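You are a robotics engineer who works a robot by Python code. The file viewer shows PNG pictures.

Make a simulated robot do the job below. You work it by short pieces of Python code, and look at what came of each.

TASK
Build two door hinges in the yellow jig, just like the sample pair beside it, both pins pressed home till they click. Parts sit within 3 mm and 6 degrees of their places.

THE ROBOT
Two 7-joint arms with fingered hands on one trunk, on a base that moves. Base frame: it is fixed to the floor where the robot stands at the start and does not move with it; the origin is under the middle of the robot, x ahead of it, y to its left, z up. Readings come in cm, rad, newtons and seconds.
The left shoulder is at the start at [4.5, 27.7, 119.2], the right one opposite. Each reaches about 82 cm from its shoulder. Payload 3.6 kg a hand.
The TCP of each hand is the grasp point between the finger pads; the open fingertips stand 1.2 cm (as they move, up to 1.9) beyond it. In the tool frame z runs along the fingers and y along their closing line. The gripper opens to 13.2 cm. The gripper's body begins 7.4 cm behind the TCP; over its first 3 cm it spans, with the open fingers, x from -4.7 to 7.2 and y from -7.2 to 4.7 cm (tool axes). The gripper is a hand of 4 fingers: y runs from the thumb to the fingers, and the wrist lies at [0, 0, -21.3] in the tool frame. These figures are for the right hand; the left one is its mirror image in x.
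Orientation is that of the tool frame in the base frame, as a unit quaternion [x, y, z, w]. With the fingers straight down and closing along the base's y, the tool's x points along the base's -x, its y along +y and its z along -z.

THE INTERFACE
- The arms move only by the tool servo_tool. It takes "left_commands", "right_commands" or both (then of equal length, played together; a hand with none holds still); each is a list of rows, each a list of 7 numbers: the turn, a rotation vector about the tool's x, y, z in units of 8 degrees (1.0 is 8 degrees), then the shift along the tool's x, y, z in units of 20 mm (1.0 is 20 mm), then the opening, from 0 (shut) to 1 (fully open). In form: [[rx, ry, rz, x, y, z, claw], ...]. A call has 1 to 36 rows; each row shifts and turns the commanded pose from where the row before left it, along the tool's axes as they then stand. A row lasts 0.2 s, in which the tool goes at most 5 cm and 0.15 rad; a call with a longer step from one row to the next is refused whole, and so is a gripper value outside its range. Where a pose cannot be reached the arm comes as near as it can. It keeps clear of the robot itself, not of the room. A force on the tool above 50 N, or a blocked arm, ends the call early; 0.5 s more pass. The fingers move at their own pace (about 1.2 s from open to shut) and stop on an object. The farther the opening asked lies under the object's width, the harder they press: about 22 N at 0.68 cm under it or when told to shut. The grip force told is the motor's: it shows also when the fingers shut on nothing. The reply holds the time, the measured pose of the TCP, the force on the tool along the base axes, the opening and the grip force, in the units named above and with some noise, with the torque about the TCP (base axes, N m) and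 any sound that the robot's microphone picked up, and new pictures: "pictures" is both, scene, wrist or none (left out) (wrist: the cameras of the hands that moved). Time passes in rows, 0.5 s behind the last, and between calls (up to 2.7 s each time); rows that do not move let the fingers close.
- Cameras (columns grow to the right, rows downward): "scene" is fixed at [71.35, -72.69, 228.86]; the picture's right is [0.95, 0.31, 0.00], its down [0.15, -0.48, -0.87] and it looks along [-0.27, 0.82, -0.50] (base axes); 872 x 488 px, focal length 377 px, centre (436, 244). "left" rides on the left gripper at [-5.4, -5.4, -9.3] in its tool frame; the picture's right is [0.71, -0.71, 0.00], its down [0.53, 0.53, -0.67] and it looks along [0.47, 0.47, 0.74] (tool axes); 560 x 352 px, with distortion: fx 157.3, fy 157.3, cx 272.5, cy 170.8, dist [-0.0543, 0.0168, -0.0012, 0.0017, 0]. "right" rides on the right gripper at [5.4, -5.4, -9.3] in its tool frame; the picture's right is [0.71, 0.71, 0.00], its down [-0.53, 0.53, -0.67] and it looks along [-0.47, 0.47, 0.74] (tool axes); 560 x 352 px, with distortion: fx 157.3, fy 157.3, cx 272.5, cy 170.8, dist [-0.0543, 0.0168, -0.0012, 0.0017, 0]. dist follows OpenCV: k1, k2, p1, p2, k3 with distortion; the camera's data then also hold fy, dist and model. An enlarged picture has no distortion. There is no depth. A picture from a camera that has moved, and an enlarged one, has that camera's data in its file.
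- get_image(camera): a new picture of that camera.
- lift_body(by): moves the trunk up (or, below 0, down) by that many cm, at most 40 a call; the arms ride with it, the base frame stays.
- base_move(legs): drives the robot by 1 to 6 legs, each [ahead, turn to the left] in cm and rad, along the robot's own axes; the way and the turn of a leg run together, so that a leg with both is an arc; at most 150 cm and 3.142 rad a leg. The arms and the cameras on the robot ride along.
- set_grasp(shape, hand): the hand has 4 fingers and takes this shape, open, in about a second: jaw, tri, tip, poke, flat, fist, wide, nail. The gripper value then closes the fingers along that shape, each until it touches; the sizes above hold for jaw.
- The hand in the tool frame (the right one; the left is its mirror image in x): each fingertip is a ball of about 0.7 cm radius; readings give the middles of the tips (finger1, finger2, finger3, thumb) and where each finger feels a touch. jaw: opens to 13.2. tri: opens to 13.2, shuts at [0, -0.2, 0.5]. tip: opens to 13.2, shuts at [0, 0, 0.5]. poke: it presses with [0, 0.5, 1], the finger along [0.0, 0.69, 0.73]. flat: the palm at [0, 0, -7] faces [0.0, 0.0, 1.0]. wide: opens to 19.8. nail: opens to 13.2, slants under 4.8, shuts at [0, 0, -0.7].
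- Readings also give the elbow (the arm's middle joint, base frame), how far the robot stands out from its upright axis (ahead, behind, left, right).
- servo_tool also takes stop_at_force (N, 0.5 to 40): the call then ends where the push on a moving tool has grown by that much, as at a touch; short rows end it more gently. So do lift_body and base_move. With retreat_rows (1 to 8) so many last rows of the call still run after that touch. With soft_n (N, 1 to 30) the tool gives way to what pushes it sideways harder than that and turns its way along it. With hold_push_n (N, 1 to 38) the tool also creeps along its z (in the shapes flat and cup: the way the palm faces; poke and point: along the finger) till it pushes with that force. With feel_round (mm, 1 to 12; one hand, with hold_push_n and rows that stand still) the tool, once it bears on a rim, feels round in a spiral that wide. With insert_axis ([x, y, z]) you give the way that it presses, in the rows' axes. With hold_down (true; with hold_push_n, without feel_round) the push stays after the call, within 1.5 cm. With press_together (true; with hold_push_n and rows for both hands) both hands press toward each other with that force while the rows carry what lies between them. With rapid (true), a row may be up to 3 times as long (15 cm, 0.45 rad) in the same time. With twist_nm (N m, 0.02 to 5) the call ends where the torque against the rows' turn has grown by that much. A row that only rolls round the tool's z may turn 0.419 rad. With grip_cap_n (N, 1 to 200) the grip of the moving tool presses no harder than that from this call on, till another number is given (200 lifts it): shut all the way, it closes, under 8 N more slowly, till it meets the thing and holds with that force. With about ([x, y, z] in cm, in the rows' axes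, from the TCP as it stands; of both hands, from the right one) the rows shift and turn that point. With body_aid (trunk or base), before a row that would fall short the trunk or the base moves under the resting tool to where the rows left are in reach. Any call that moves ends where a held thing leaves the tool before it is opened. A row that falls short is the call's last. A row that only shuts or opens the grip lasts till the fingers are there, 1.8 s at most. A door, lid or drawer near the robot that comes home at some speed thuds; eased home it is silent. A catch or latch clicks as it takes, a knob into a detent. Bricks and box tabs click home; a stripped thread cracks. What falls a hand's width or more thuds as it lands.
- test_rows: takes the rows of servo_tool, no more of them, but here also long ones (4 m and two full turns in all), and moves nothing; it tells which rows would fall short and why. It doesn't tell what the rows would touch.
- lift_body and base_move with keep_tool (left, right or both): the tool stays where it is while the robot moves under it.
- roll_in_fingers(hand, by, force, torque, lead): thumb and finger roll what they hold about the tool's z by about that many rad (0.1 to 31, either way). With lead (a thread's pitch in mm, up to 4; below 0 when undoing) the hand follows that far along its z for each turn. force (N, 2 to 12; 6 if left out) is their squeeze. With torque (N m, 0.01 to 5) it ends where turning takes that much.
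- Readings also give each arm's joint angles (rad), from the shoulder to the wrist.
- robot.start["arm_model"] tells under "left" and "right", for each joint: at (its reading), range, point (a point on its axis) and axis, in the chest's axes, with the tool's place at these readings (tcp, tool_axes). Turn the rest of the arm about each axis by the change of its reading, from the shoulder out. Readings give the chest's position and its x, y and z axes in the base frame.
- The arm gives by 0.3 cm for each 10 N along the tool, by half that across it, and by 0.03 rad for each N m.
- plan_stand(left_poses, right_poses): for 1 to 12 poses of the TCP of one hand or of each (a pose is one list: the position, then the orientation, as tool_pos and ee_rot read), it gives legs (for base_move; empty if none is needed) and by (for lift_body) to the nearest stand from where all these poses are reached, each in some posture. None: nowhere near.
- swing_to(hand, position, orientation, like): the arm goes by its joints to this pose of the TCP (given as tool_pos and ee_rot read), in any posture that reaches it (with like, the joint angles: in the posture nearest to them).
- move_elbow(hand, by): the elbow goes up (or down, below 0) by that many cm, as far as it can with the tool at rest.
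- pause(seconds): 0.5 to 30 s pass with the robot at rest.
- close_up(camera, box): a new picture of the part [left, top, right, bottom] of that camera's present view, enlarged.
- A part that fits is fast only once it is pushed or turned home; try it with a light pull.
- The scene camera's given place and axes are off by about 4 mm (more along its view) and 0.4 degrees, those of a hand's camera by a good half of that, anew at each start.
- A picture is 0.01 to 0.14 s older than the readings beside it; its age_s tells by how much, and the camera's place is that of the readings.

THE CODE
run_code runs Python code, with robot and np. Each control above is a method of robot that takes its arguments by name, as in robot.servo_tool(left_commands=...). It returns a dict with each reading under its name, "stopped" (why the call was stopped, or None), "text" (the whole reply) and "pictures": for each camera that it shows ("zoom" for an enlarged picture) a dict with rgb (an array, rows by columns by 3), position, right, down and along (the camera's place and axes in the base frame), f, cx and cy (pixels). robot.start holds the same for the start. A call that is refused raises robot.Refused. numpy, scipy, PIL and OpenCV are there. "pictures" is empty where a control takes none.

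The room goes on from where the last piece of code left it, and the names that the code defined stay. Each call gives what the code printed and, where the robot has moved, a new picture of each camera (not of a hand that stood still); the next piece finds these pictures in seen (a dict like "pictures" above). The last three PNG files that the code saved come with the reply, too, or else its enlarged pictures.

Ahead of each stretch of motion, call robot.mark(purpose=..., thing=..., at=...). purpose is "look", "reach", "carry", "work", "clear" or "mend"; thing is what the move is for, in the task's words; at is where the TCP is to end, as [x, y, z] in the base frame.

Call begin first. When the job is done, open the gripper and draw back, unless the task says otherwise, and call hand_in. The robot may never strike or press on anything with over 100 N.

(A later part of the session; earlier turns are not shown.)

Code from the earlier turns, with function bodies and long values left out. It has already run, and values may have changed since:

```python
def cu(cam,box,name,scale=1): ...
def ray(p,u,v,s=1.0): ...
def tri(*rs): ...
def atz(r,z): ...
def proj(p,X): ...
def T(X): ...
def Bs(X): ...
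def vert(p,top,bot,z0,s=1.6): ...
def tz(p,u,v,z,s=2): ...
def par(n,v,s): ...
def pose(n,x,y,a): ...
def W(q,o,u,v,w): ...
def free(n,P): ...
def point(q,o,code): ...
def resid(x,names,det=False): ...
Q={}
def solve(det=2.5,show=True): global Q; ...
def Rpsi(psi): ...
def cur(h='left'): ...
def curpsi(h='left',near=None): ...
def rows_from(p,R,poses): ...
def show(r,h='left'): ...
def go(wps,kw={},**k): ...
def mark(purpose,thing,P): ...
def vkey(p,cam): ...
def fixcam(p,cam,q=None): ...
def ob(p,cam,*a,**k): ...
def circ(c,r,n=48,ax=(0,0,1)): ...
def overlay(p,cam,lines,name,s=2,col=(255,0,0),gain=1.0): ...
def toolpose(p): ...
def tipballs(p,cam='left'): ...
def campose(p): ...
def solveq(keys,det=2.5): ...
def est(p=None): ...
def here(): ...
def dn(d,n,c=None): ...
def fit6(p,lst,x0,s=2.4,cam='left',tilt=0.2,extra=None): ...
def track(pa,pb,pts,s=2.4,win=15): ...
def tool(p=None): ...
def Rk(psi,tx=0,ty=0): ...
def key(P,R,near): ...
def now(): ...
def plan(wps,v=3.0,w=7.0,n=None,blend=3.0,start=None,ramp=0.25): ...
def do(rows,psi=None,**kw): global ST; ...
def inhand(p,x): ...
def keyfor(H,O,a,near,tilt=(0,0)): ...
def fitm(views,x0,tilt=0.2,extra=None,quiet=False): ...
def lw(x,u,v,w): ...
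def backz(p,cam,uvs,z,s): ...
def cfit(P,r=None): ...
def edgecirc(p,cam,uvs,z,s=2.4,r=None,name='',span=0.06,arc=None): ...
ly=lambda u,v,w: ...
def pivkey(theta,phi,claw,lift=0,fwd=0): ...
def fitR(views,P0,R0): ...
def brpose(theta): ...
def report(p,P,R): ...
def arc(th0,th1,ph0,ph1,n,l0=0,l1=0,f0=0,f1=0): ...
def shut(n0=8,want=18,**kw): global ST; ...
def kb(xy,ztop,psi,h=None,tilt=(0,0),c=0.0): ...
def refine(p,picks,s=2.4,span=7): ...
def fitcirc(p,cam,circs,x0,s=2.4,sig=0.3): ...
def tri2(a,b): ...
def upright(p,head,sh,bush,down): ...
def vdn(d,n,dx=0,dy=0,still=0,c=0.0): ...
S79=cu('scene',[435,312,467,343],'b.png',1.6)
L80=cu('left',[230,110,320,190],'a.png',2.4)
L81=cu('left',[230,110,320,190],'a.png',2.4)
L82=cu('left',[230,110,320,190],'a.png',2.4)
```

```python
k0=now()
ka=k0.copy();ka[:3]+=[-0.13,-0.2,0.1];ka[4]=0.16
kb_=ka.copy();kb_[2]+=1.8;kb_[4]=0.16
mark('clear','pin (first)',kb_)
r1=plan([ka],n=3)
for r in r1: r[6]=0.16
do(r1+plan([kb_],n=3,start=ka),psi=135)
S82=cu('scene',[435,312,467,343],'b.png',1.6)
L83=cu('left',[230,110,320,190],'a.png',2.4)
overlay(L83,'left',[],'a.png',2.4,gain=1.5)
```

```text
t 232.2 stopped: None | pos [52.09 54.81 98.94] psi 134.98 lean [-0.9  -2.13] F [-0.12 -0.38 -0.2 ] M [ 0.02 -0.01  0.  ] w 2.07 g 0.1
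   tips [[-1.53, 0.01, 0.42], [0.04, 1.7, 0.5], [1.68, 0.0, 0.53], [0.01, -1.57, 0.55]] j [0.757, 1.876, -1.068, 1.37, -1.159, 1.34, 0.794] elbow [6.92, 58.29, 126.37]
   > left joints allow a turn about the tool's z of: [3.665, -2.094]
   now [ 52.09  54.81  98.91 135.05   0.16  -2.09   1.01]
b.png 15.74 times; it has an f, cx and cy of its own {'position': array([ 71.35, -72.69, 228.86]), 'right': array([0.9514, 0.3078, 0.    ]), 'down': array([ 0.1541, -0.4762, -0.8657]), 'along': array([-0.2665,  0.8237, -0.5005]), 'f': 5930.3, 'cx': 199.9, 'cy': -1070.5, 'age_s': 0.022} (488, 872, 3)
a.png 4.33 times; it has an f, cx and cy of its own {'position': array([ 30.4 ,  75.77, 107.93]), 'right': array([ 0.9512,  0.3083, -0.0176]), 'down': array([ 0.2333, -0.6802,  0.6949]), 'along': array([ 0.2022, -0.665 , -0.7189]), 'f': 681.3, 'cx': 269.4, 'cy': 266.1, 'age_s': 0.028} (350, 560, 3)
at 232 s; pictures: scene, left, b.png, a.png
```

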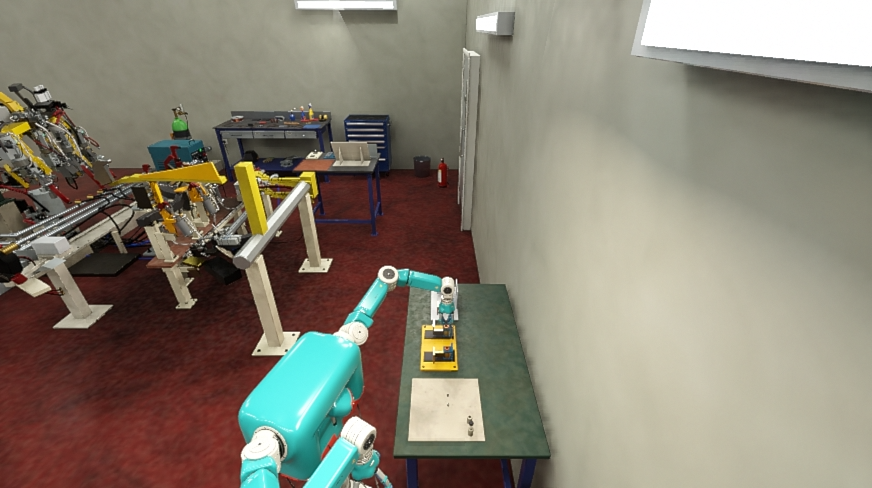

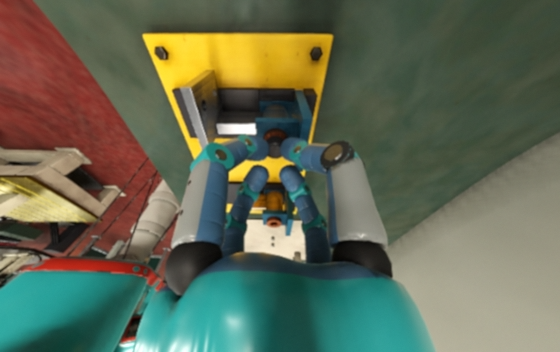

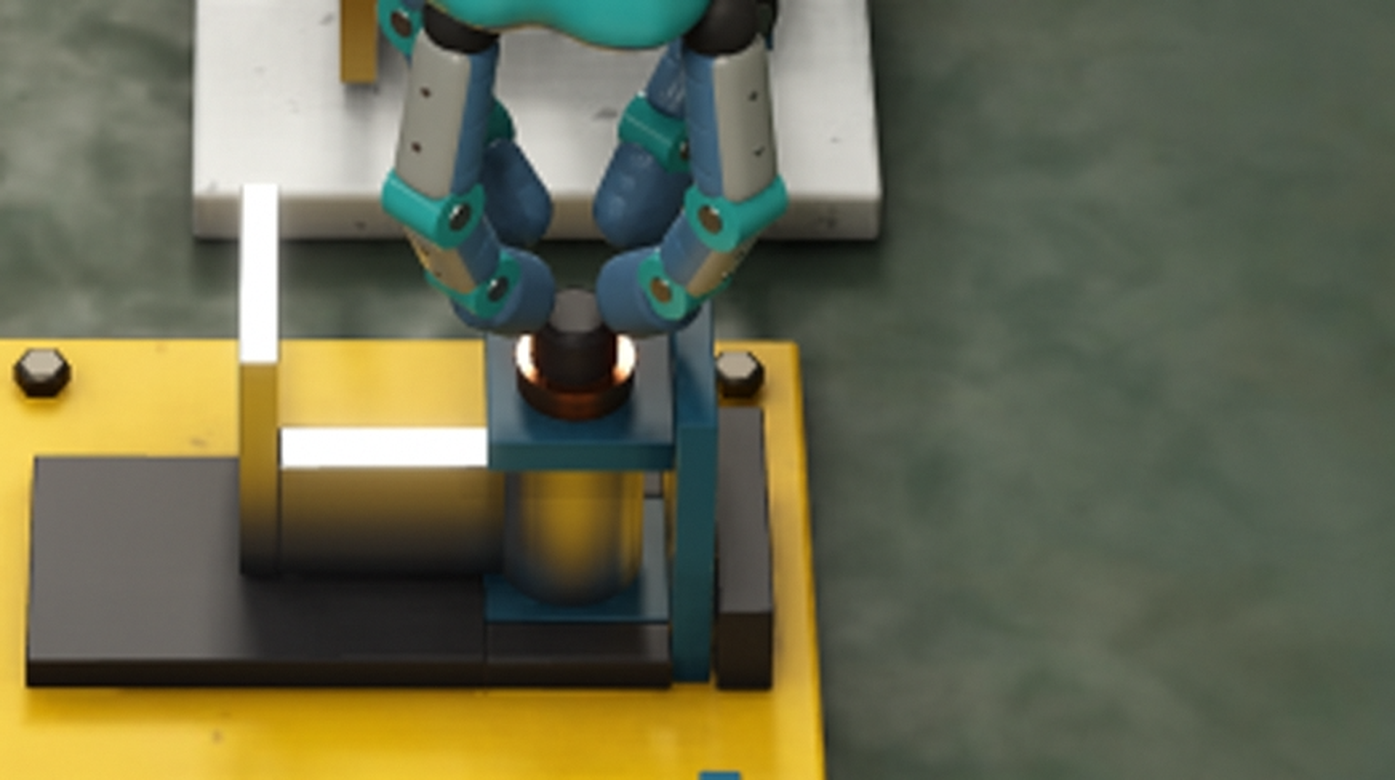

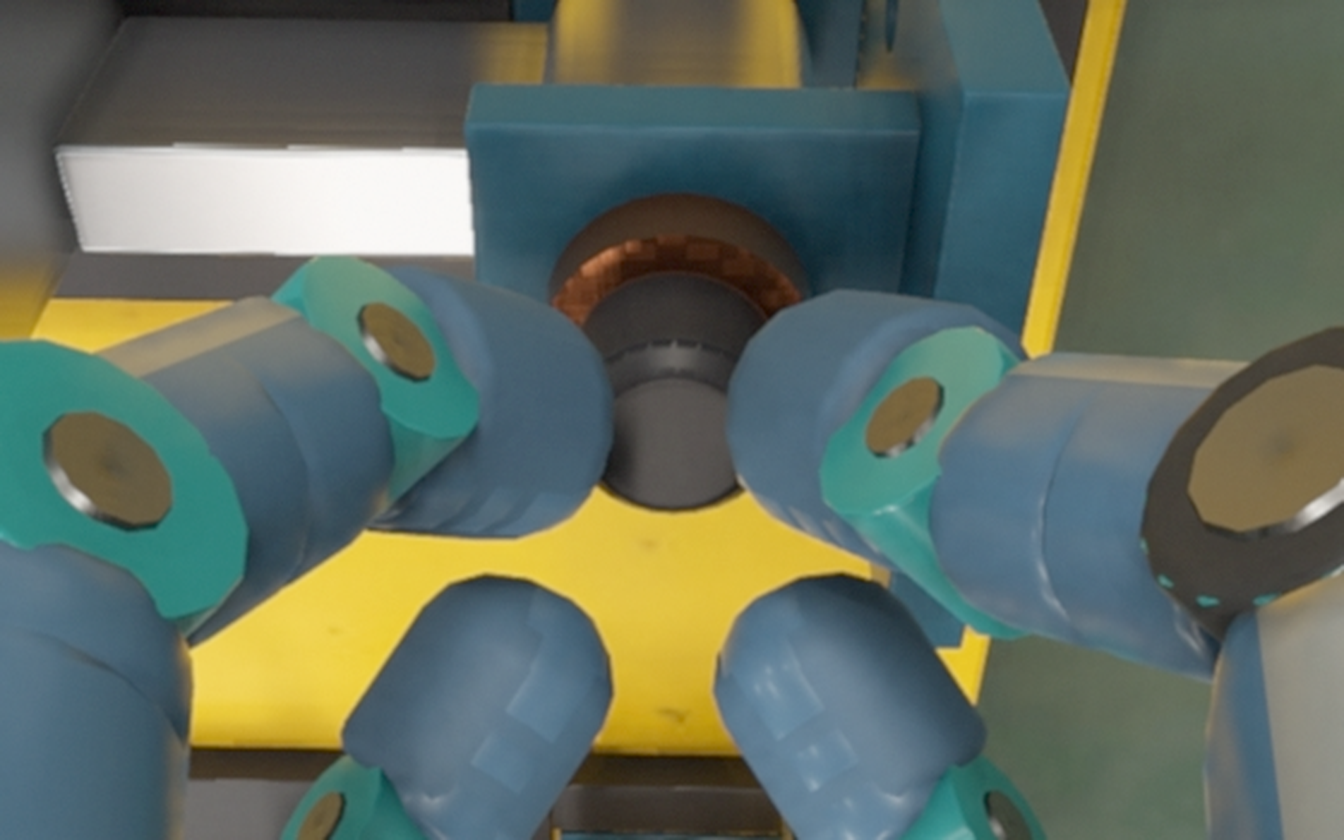

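```python
k0=now();kg=[60.33,0.40,96.05,135,0.22]
wps=[[k0[0],k0[1]-1,102,135,0.2,-1.5,0.7],[56.5,27,103,135,0.24],[kg[0],kg[1],102,135,0.24],kg]
rows=plan(wps,v=3.3,blend=3.0)
t=robot.test_rows(left_commands=rows)['text'];print(len(rows),t)
assert 'every row is in reach' in t
mark('reach','pin (second)',kg)
do(rows,psi=135)
L84=cu('left',[235,120,315,190],'a.png',2.4)
overlay(L84,'left',[],'a.png',2.4,gain=1.7)
S84=cu('scene',[420,275,470,345],'b.png',1.6)
```

```text
24 every row is in reach
left fingertips at the last pose, as now bent (base frame): [[55.8, 19.5, 95.7], [56.5, 17.4, 95.7], [58.7, 18.0, 95.7], [58.0, 20.2, 95.7]]
t 237.5 stopped: None | pos [60.3   0.39 96.23] psi 134.78 lean [ 0.2  -0.12] F [ 0.41 -0.03 -0.1 ] M [ 0.    0.   -0.02] w 2.91 g 0.1
   tips [[-2.08, -0.01, 0.5], [-0.02, 2.08, 0.51], [2.14, -0.02, 0.48], [-0.07, -2.05, 0.5]] j [1.368, 0.637, -1.103, 1.161, -1.71, 1.627, 1.861] elbow [34.34, 36.64, 116.1]
   > left joints allow a turn about the tool's z of: [4.712, -1.047]
   now [ 60.18   0.33  96.11 134.68   0.22  -0.1   -0.09]
a.png 4.96 times; it has an f, cx and cy of its own {'position': array([ 54.84,  26.09, 105.4 ]), 'right': array([0.9531, 0.3025, 0.0015]), 'down': array([ 0.2236, -0.7081,  0.6697]), 'along': array([ 0.2037, -0.638 , -0.7426]), 'f': 780.7, 'cx': 267.6, 'cy': 253.9, 'age_s': 0.03} (350, 560, 3)
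b.png 6.97 times; it has an f, cx and cy of its own {'position': array([ 71.35, -72.69, 228.86]), 'right': array([0.9514, 0.3078, 0.    ]), 'down': array([ 0.1541, -0.4762, -0.8657]), 'along': array([-0.2665,  0.8237, -0.5005]), 'f': 2626.3, 'cx': 373.3, 'cy': -216.1, 'age_s': 0.023} (488, 872, 3)
at 238 s; pictures: scene, left, a.png, b.png
```

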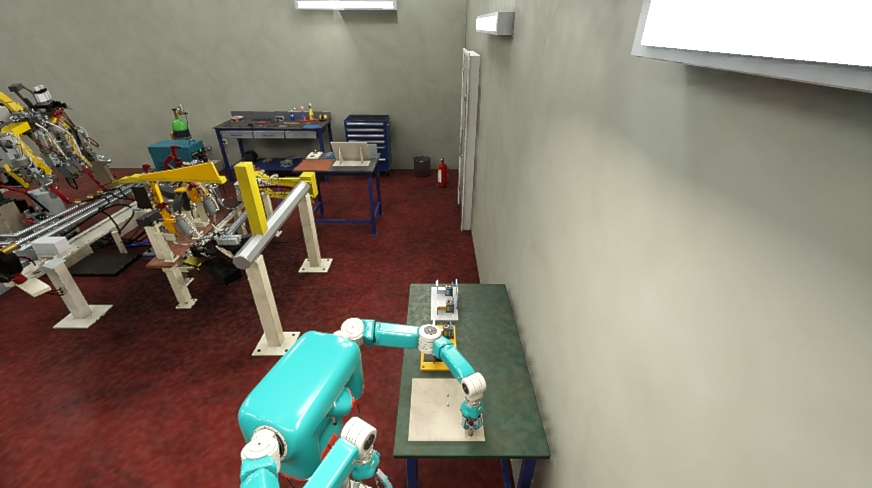

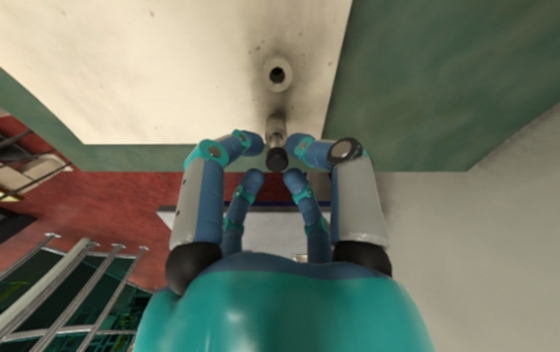

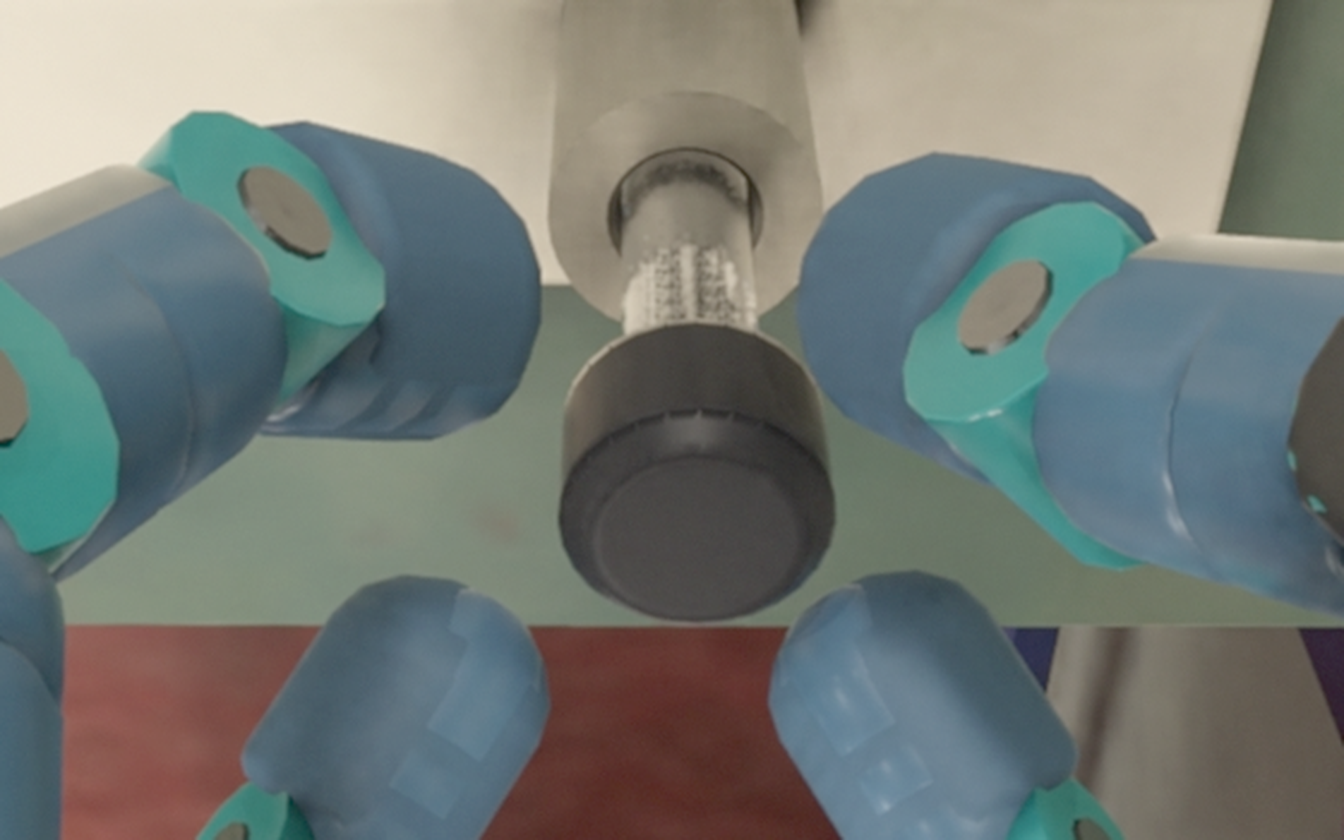

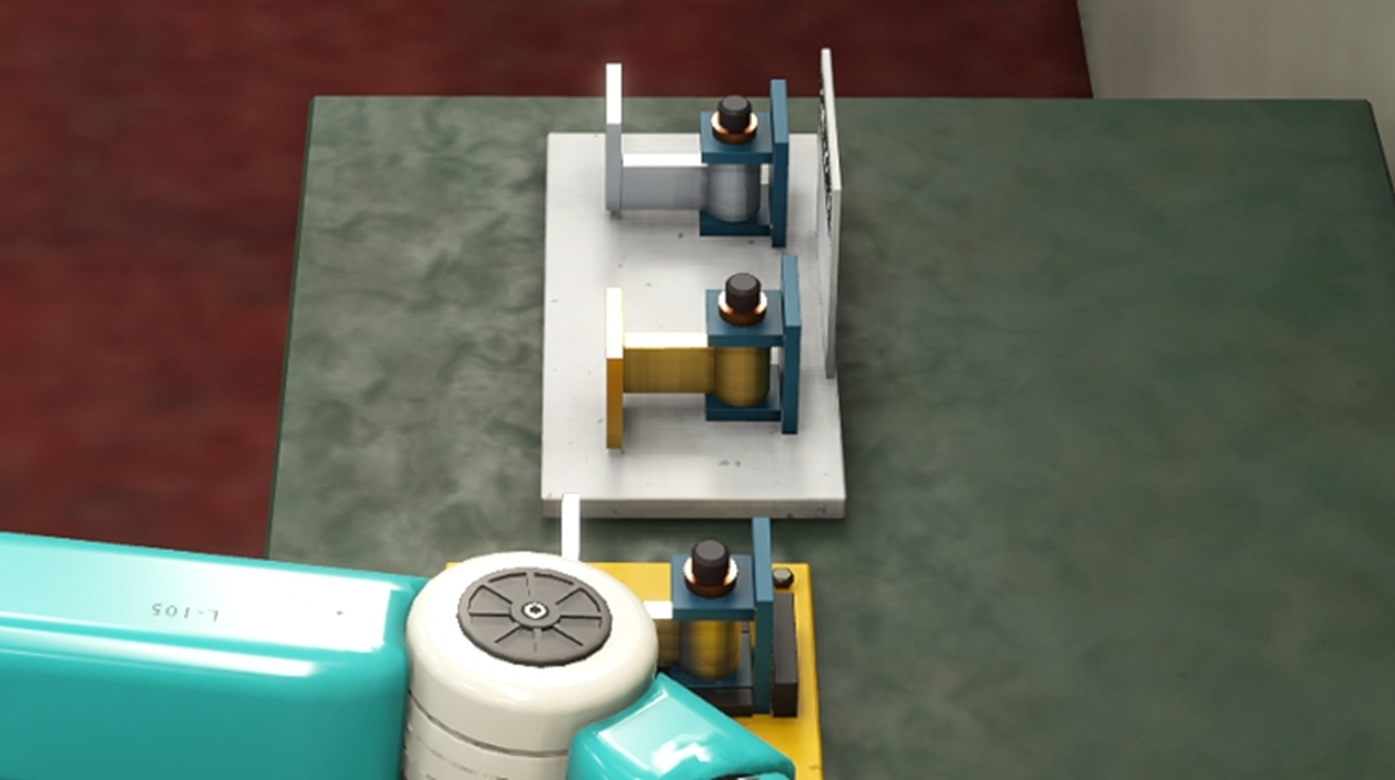

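```python
ST=robot.servo_tool(left_commands=vdn(0.05,2,dx=0.16,dy=0.12,c=0.19))
ok=shut(3,want=18)
print(ok,now())
L85=cu('left',[235,120,315,190],'a.png',2.4)
overlay(L85,'left',[],'a.png',2.4,gain=1.7)
```

```text
t 240.1 stopped: None | pos [60.36  0.43 95.96] psi 134.78 lean [ 0.2  -0.12] F [-0.03  0.22  0.1 ] M [ 0.    0.   -0.02] w 1.43 g 21.9
   tips [[-1.05, 0.01, 0.48], [0.02, 1.4, 0.45], [1.31, -0.02, 0.5], [0.0, -1.08, 0.42]] j [1.368, 0.637, -1.103, 1.15, -1.71, 1.625, 1.852] elbow [34.34, 36.64, 116.1]
   > left_mean force: [-0.11, -0.04, 0.27]
   > left_touch: [[-0.76, 0.08, 0.44], [0.09, 1.12, 0.38], [0.93, 0.08, 0.5], [0.05, -0.68, 0.4]]
   > right_mean force: [0.05, -0.04, 0.04]
   > left joints allow a turn about the tool's z of: [4.712, -1.047]
True [ 60.47073114   0.53734264  96.1385987  134.74554245   0.          -0.21556817  -0.08404236]
a.png 4.96 times; it has an f, cx and cy of its own {'position': array([ 55.04,  26.39, 105.41]), 'right': array([0.9528, 0.3036, 0.0015]), 'down': array([ 0.2241, -0.7066,  0.6711]), 'along': array([ 0.2048, -0.6392, -0.7413]), 'f': 780.7, 'cx': 267.6, 'cy': 253.9, 'age_s': 0.03} (350, 560, 3)
at 240 s; pictures: scene, left, a.png
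```

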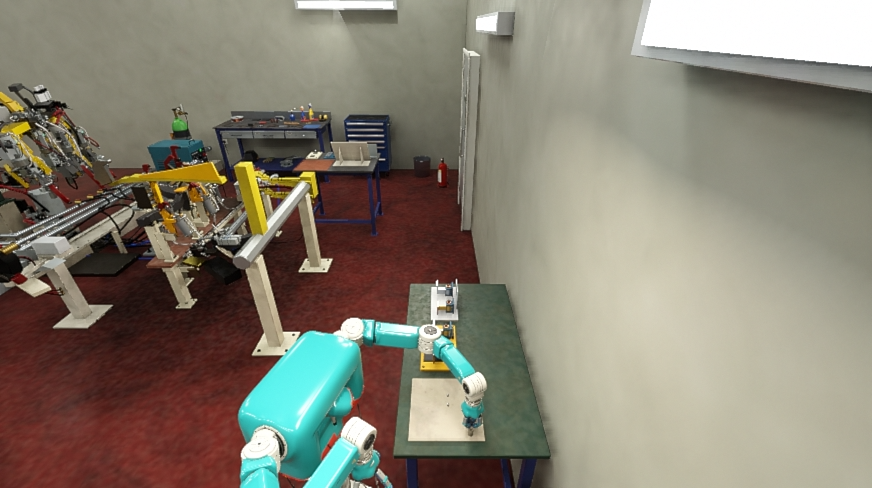

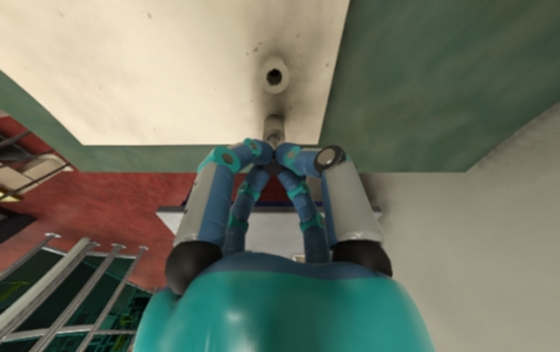

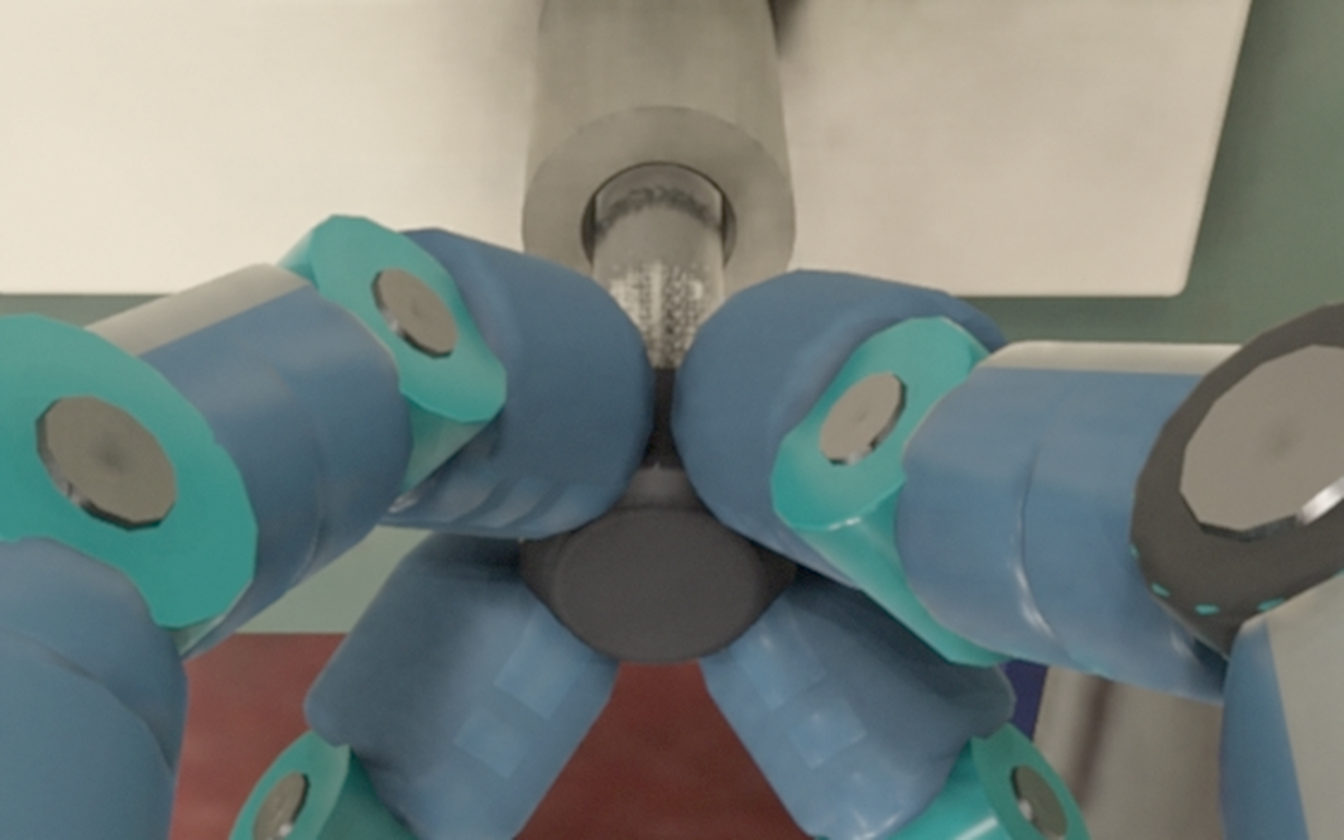

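```python
mark('carry','pin (second) to the near hinge',[Q['nx'],Q['ny'],97.0])
k0=now()
htip=np.array([0.1,0.08,7.28])
kh=kb((52.12,39.66),95.77+1.0,135,h=htip)
wps=[[k0[0],k0[1],106,135,0],[56,24,107,135,0],[kh[0],kh[1]-0.3,107,135,0],kh]
rows=plan(wps,v=2.8,blend=3.0)
t=robot.test_rows(left_commands=rows)['text'];print(len(rows),t)
assert 'every row is in reach' in t
do(rows,psi=135)
L86=cu('left',[240,95,310,150],'a.png',2.4)
overlay(L86,'left',[],'a.png',2.4,gain=1.5)
S86=cu('scene',[441,331,457,353],'b.png',1.6)
overlay(S86,'scene',[],'b.png',1.6,gain=1.3)
L87=cu('left',[250,150,300,185],'c.png',2.4)
overlay(L87,'left',[],'c.png',2.4,gain=1.8)
```

```text
23 every row is in reach
left fingertips at the last pose, as now bent (base frame): [[36.3, 54.2, 103.7], [36.7, 52.5, 103.6], [38.5, 53.1, 103.6], [37.8, 54.6, 103.7]]
t 245.2 stopped: None | pos [ 52.04  39.77 104.08] psi 135.11 lean [-0.04  0.16] F [-0.13  0.25 -0.5 ] M [ 0.02 -0.01 -0.03] w 1.36 g 22.0
   tips [[-1.05, 0.01, 0.48], [0.05, 1.39, 0.48], [1.31, -0.02, 0.5], [0.04, -1.08, 0.49]] j [1.052, 1.824, -1.021, 1.77, -1.302, 1.517, 1.339] elbow [8.56, 57.93, 126.4]
   > left_touch: [[-0.74, 0.11, 0.43], [0.1, 0.98, 0.38], [0.97, 0.15, 0.51], [0.11, -0.65, 0.43]]
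   > left joints allow a turn about the tool's z of: [4.363, -1.571]
   now [ 52.06  39.73 104.12 135.2    0.     0.18   0.14]
a.png 6.25 times; it has an f, cx and cy of its own {'position': array([ 34.97,  61.02, 113.44]), 'right': array([ 0.9504,  0.3111, -0.0024]), 'down': array([ 0.2335, -0.7085,  0.666 ]), 'along': array([ 0.2055, -0.6335, -0.746 ]), 'f': 982.6, 'cx': 264.7, 'cy': 479.6, 'age_s': 0.028} (350, 560, 3)
b.png 16.00 times; it has an f, cx and cy of its own {'position': array([ 71.35, -72.69, 228.86]), 'right': array([0.9514, 0.3078, 0.    ]), 'down': array([ 0.1541, -0.4762, -0.8657]), 'along': array([-0.2665,  0.8237, -0.5005]), 'f': 6027.5, 'cx': 228.0, 'cy': -1324.0, 'age_s': 0.021} (488, 872, 3)
c.png 9.98 times; it has an f, cx and cy of its own {'position': array([ 34.97,  61.02, 113.44]), 'right': array([ 0.9504,  0.3111, -0.0024]), 'down': array([ 0.2335, -0.7085,  0.666 ]), 'along': array([ 0.2055, -0.6335, -0.746 ]), 'f': 1570.1, 'cx': 255.2, 'cy': 208.1, 'age_s': 0.028} (350, 560, 3)
at 245 s; pictures: scene, left, a.png, b.png, c.png
```

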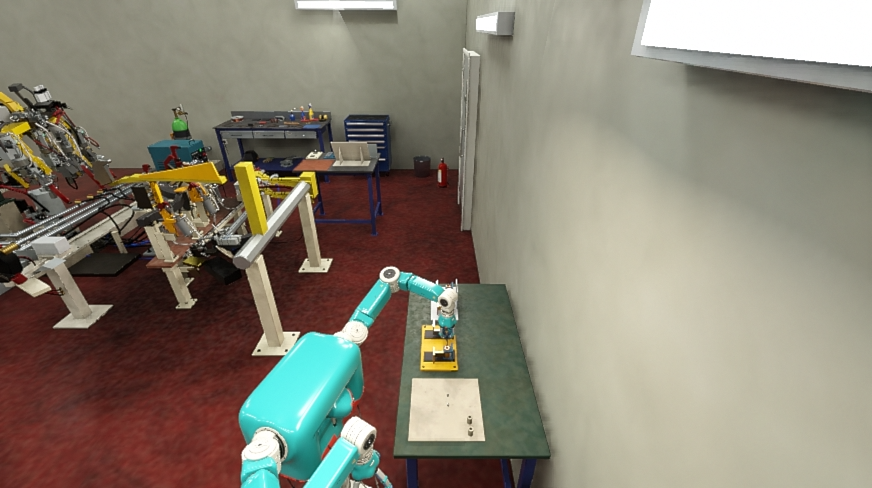

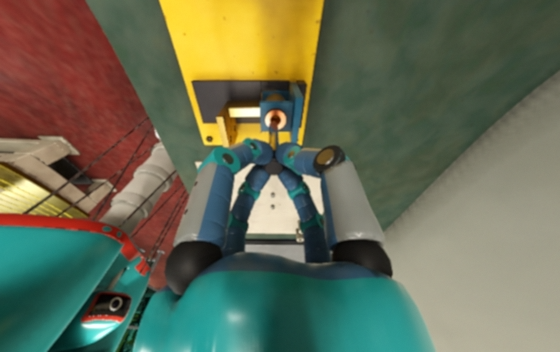

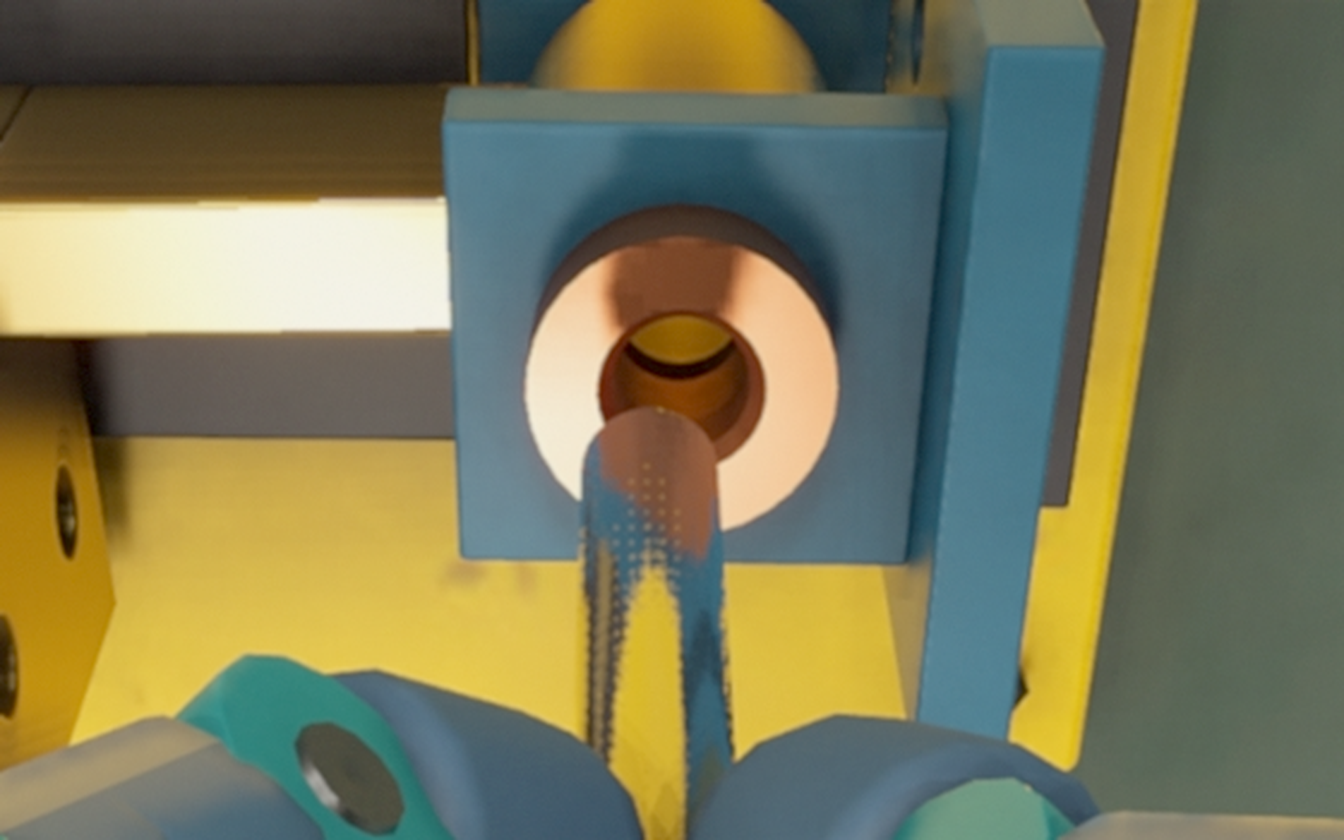

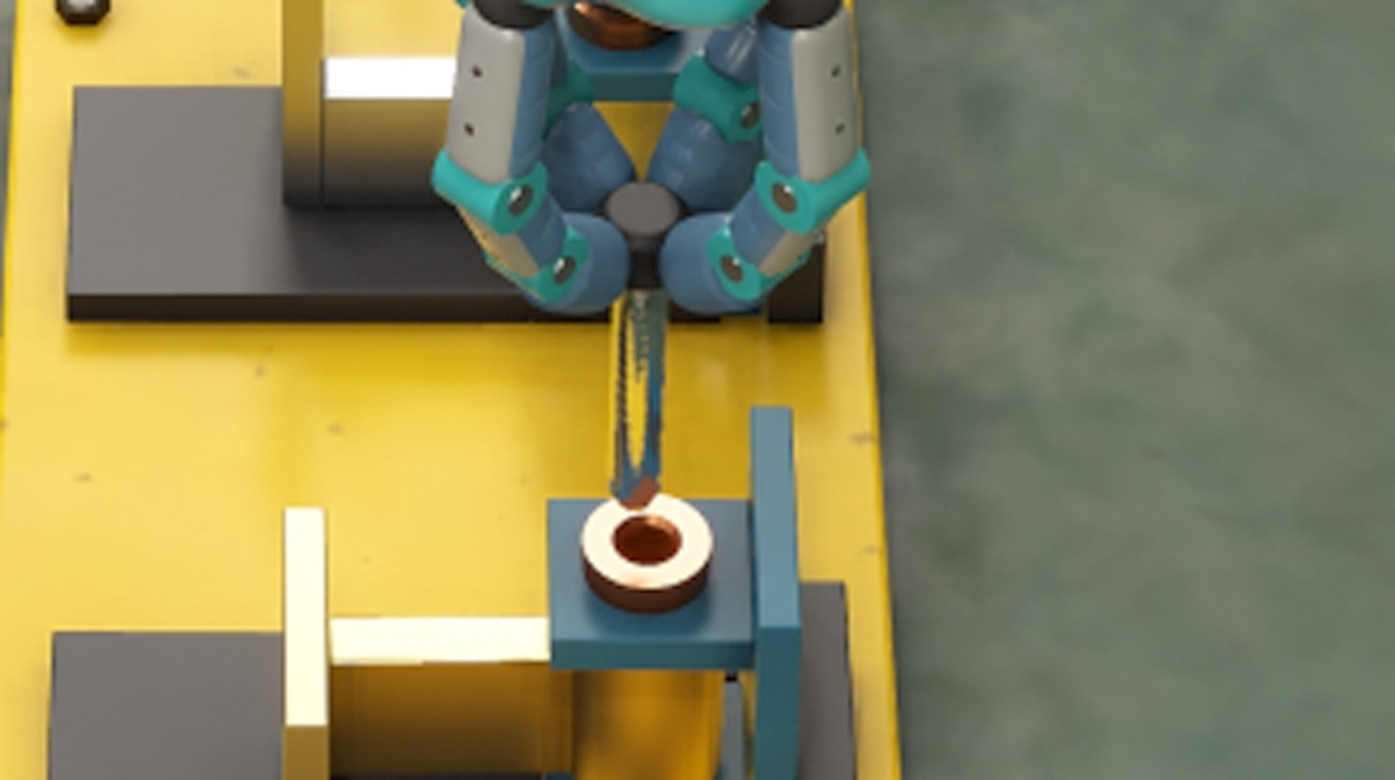

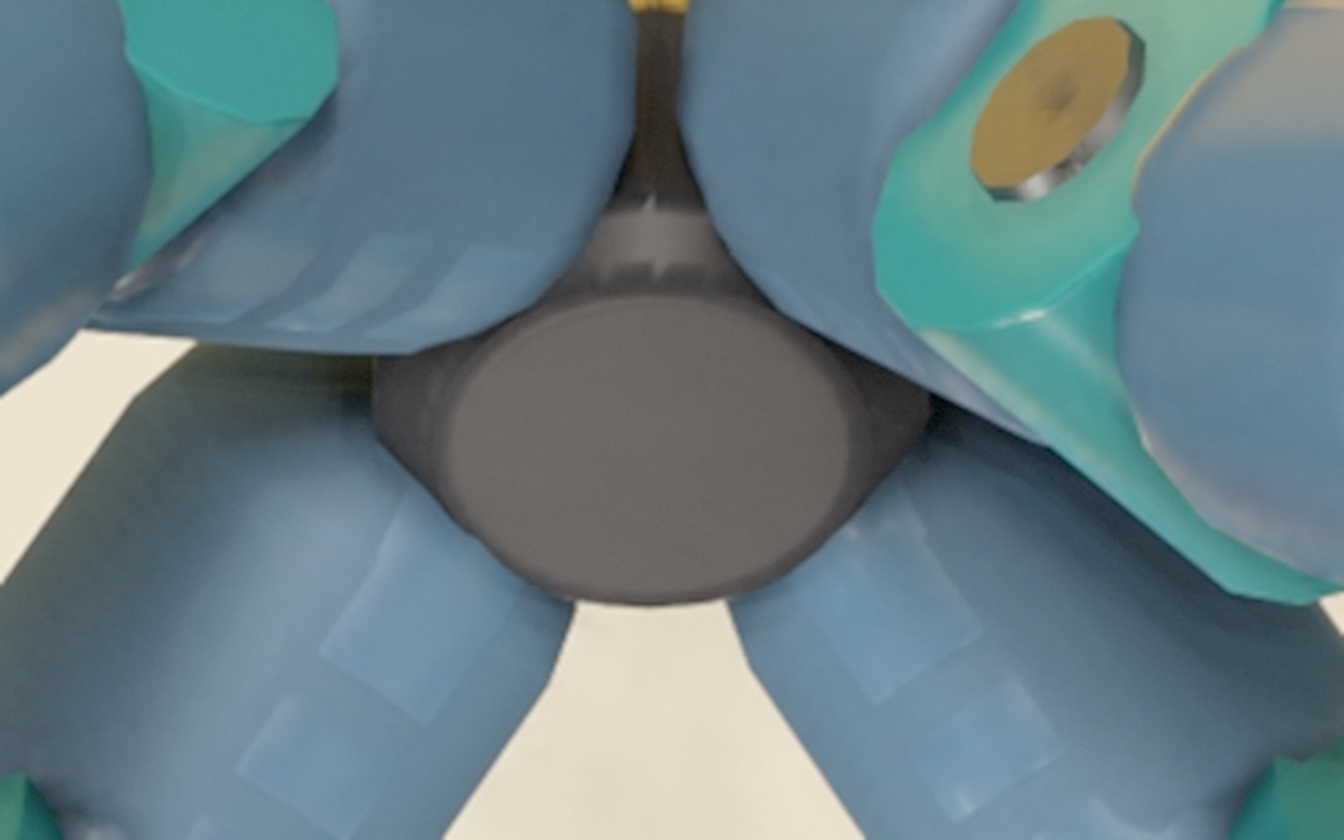

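```python
P,R=tool(L86)
hs=tri2((L87,'left',648,444,2.4),(S86,'scene',643,207,1.6));print('head',hs)
ss=tri2((L86,'left',650,471,2.4),(S86,'scene',636,485,1.6));print('shoulder',ss)
bs=tri2((L86,'left',682,388,2.4),(S86,'scene',647,540,1.6));print('bush',bs)
x=fitm([(L86,'left',2.4,2,[('(-ef,ew,eh)',443,121),('(-ef,-ew,eh)',462,558),('(eb,ew,eh)',948,129),('(eb,-ew,eh)',906,563),('(eb,pw,ph)',990,46),('(eb+pt,pw,ph)',1104,48)])],[Q['nx'],Q['ny'],Q['nz'],0],tilt=0.002)
zb=x[2]+Q['eh']+0.745
cb=edgecirc(L86,'left',[(526,388),(544,318),(598,260),(684,236),(768,262),(822,320),(839,388),(820,460),(775,508),(570,490),(542,452)],zb,name='bush');print(zb,cb[:2]-x[:2])
edgecirc(L86,'left',[(584,460),(594,437),(620,415),(650,407),(685,415),(706,433),(716,457)],hs[0][2]-7.0,name='pin',span=0.04)
print(P)
```

```text
head (array([ 51.97803219,  39.55072021, 104.16      ]), [0.0, 0.0])
shoulder (array([51.97383399, 39.6676919 , 97.13      ]), [0.01, 0.01])
bush (array([52.20777736, 39.6760883 , 95.71      ]), [0.0, 0.0])
origin [52.144 39.662 89.602] rx,ry,yaw [ 0.    0.06 -0.62] sd [0.01 0.02 0.05] [0.11 0.11 0.14] 
  res [ 0.3 -0.3 -1.  -0.2  2.  -0.2  1.   0.5 -0.6  0.2 -1.5  0.1  0.   0.5]
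bush picks [52.217 39.686  1.199] 0.008 edges [52.21  39.688  1.195] 0.003 55 / 55
95.83717412337305 [0.06567947 0.02617763]
pin picks [51.968 39.682  0.488] 0.003 edges [51.965 39.674  0.493] 0.003 34 / 35
[ 52.05876538  39.72859079 104.11561818]
at 245 s; pictures: none, as the robot has not moved
```

```python
k1=np.array(upright(L86,(51.975,39.55,104.16),(51.97,39.67,97.13),(52.18,39.68,95.71),0.65));k1[4]=0;print(k1,now())
k2=k1.copy();k2[2]-=2.6
rows=plan([k1],n=4)+plan([k2],n=7,start=k1,ramp=0.1)
do(rows,psi=135,stop_at_force=5)
L88=cu('left',[230,100,320,180],'a.png',2.4)
overlay(L88,'left',[],'a.png',2.4,gain=1.5)
S88=cu('scene',[435,333,467,364],'b.png',1.6)
```

```text
[ 52.26379824  39.85780201 103.4636622  135.19449948   0.          -0.79383084   0.0952583 ] [ 52.05876538  39.72859079 104.11561818 135.19559462   0.           0.18404683   0.13599938]
t 247.9 stopped: None | pos [ 52.24  39.84 100.92] psi 135.11 lean [-0.16 -0.71] F [ 0.25 -0.19  0.1 ] M [ 0.02 -0.01  0.01] w 1.39 g 22.0
   tips [[-1.05, 0.01, 0.48], [0.05, 1.39, 0.48], [1.31, -0.02, 0.5], [0.04, -1.08, 0.49]] j [0.991, 1.812, -1.052, 1.773, -1.312, 1.419, 1.325] elbow [8.94, 57.62, 125.79]
   > left_touch: [[-0.79, 0.13, 0.41], [0.03, 1.04, 0.36], [1.01, 0.06, 0.53], [0.08, -0.74, 0.37]]
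   > left joints allow a turn about the tool's z of: [4.189, -1.571]
   now [ 52.11  39.9  100.91 135.08   0.    -0.93   0.1 ]
a.png 4.32 times; it has an f, cx and cy of its own {'position': array([ 34.92,  61.37, 110.09]), 'right': array([ 0.951 ,  0.309 , -0.0017]), 'down': array([ 0.2276, -0.6966,  0.6804]), 'along': array([ 0.2091, -0.6474, -0.7329]), 'f': 679.7, 'cx': 269.4, 'cy': 310.0, 'age_s': 0.029} (350, 560, 3)
b.png 15.74 times; it has an f, cx and cy of its own {'position': array([ 71.35, -72.69, 228.86]), 'right': array([0.9514, 0.3078, 0.    ]), 'down': array([ 0.1541, -0.4762, -0.8657]), 'along': array([-0.2665,  0.8237, -0.5005]), 'f': 5930.3, 'cx': 199.9, 'cy': -1401.0, 'age_s': 0.022} (488, 872, 3)
at 248 s; pictures: scene, left, a.png, b.png
```

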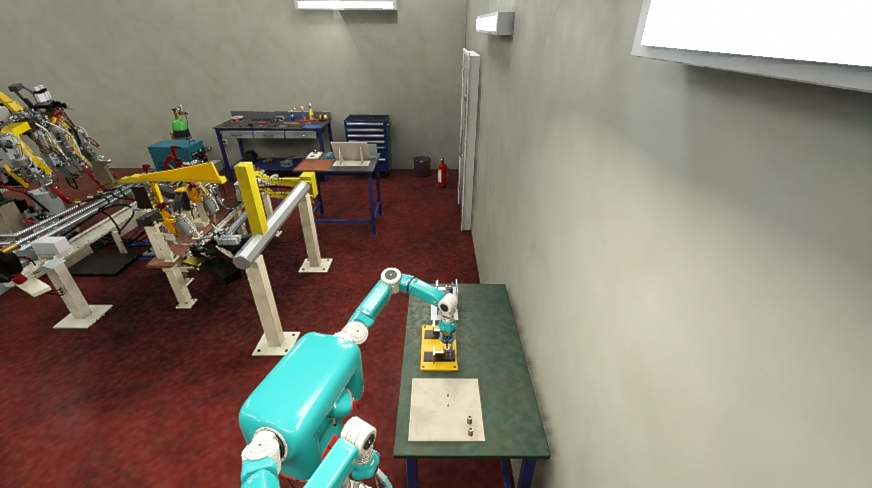

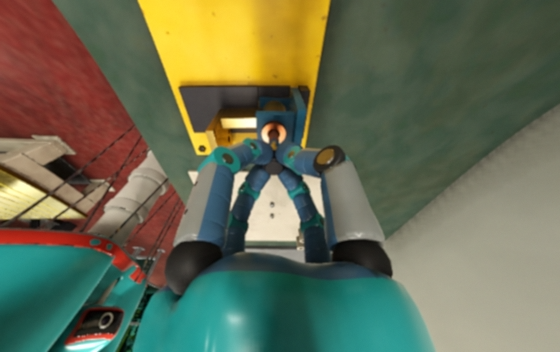

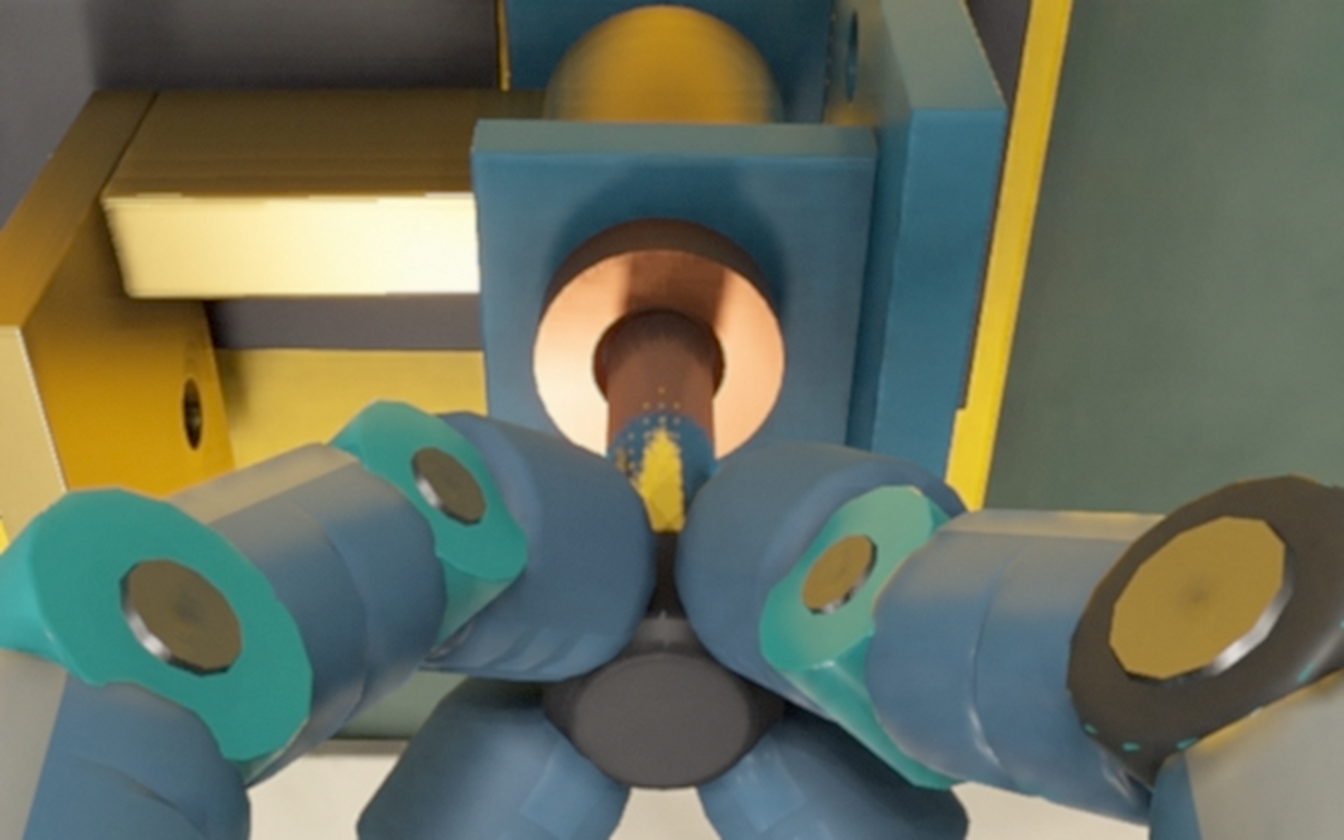

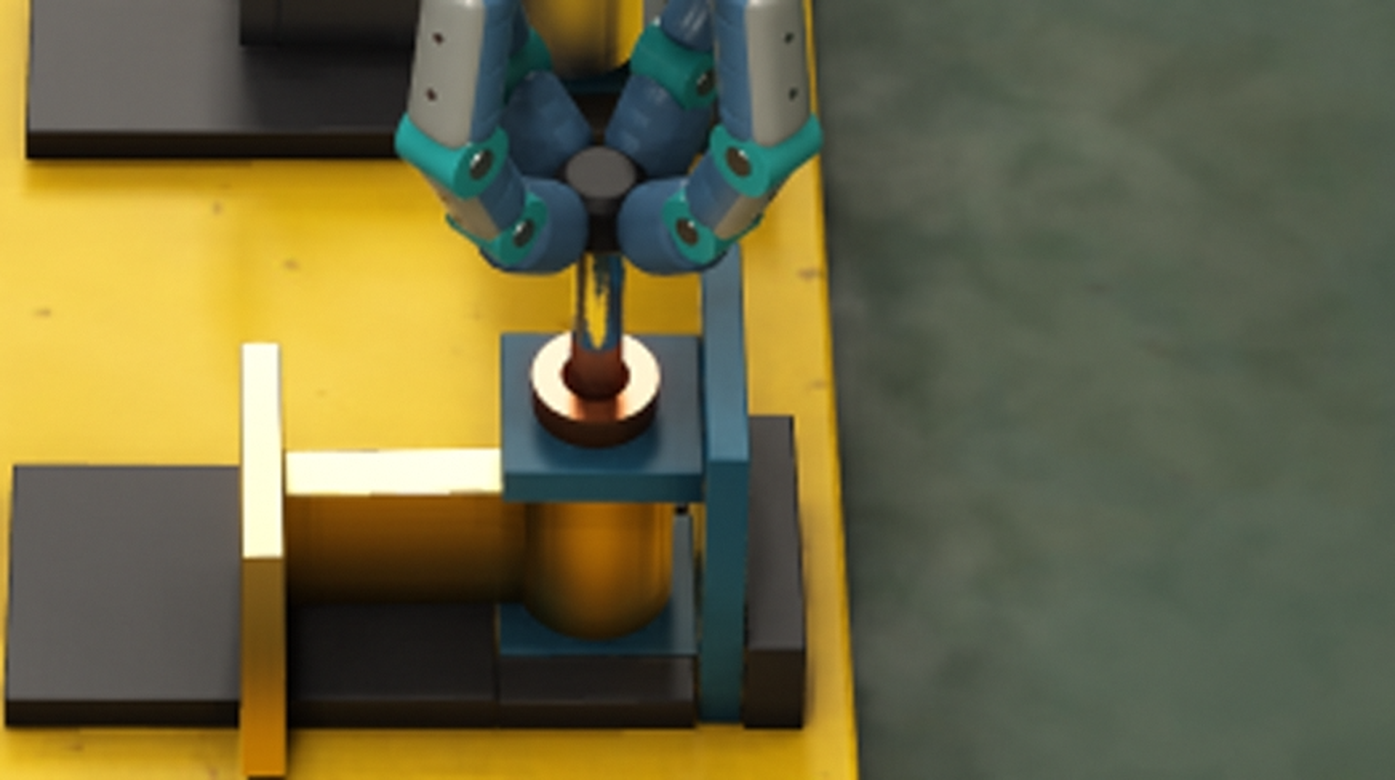

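```python
print('head',tri2((L88,'left',663,718,2.4),(S88,'scene',601,173,1.6)),'bush',tri2((L88,'left',659,359,2.4),(S88,'scene',596,375,1.6)))
mark('work','pin (second): press home',[52.2,39.85,96.75])
do(vdn(3.6,14)+vdn(1.62,12),psi=135,stop_at_force=28)
L89=cu('left',[230,110,320,190],'a.png',2.4)
overlay(L89,'left',[],'a.png',2.4,gain=1.5)
S89=cu('scene',[435,333,467,364],'b.png',1.6)
```

```text
head (array([ 52.1098346,  39.6657338, 100.88     ]), [0.07, 0.07]) bush (array([52.10647644, 39.68784088, 95.68      ]), [0.07, 0.07])
t 253.4 stopped: None | pos [52.19 39.64 96.8 ] psi 135.00 lean [ 0.35 -0.75] F [-2.42  5.2  20.6 ] M [-0.04  0.   -0.02] w 1.54 g 21.7
   tips [[-1.05, 0.01, 0.48], [0.05, 1.39, 0.48], [1.27, -0.03, 0.45], [0.06, -1.05, 0.34]] j [0.92, 1.778, -1.084, 1.782, -1.361, 1.309, 1.339] elbow [9.71, 58.12, 124.67]
   > left_touch: [[-0.82, -0.01, 0.42], [0.09, 1.05, 0.36], [1.06, -0.02, 0.59], [0.16, -0.62, 0.38]]
   > left joints allow a turn about the tool's z of: [4.363, -1.571]
   > heard: snap
   now [ 52.17  39.82  96.82 135.16   0.    -0.78  -0.42]
a.png 4.33 times; it has an f, cx and cy of its own {'position': array([ 34.92,  61.26, 106.02]), 'right': array([0.9506, 0.3106, 0.0073]), 'down': array([ 0.2235, -0.6999,  0.6784]), 'along': array([ 0.2158, -0.6432, -0.7347]), 'f': 681.3, 'cx': 269.4, 'cy': 266.1, 'age_s': 0.047} (350, 560, 3)
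b.png 15.74 times; it has an f, cx and cy of its own {'position': array([ 71.35, -72.69, 228.86]), 'right': array([0.9514, 0.3078, 0.    ]), 'down': array([ 0.1541, -0.4762, -0.8657]), 'along': array([-0.2665,  0.8237, -0.5005]), 'f': 5930.3, 'cx': 199.9, 'cy': -1401.0, 'age_s': 0.04} (488, 872, 3)
at 253 s; pictures: scene, left, a.png, b.png
```

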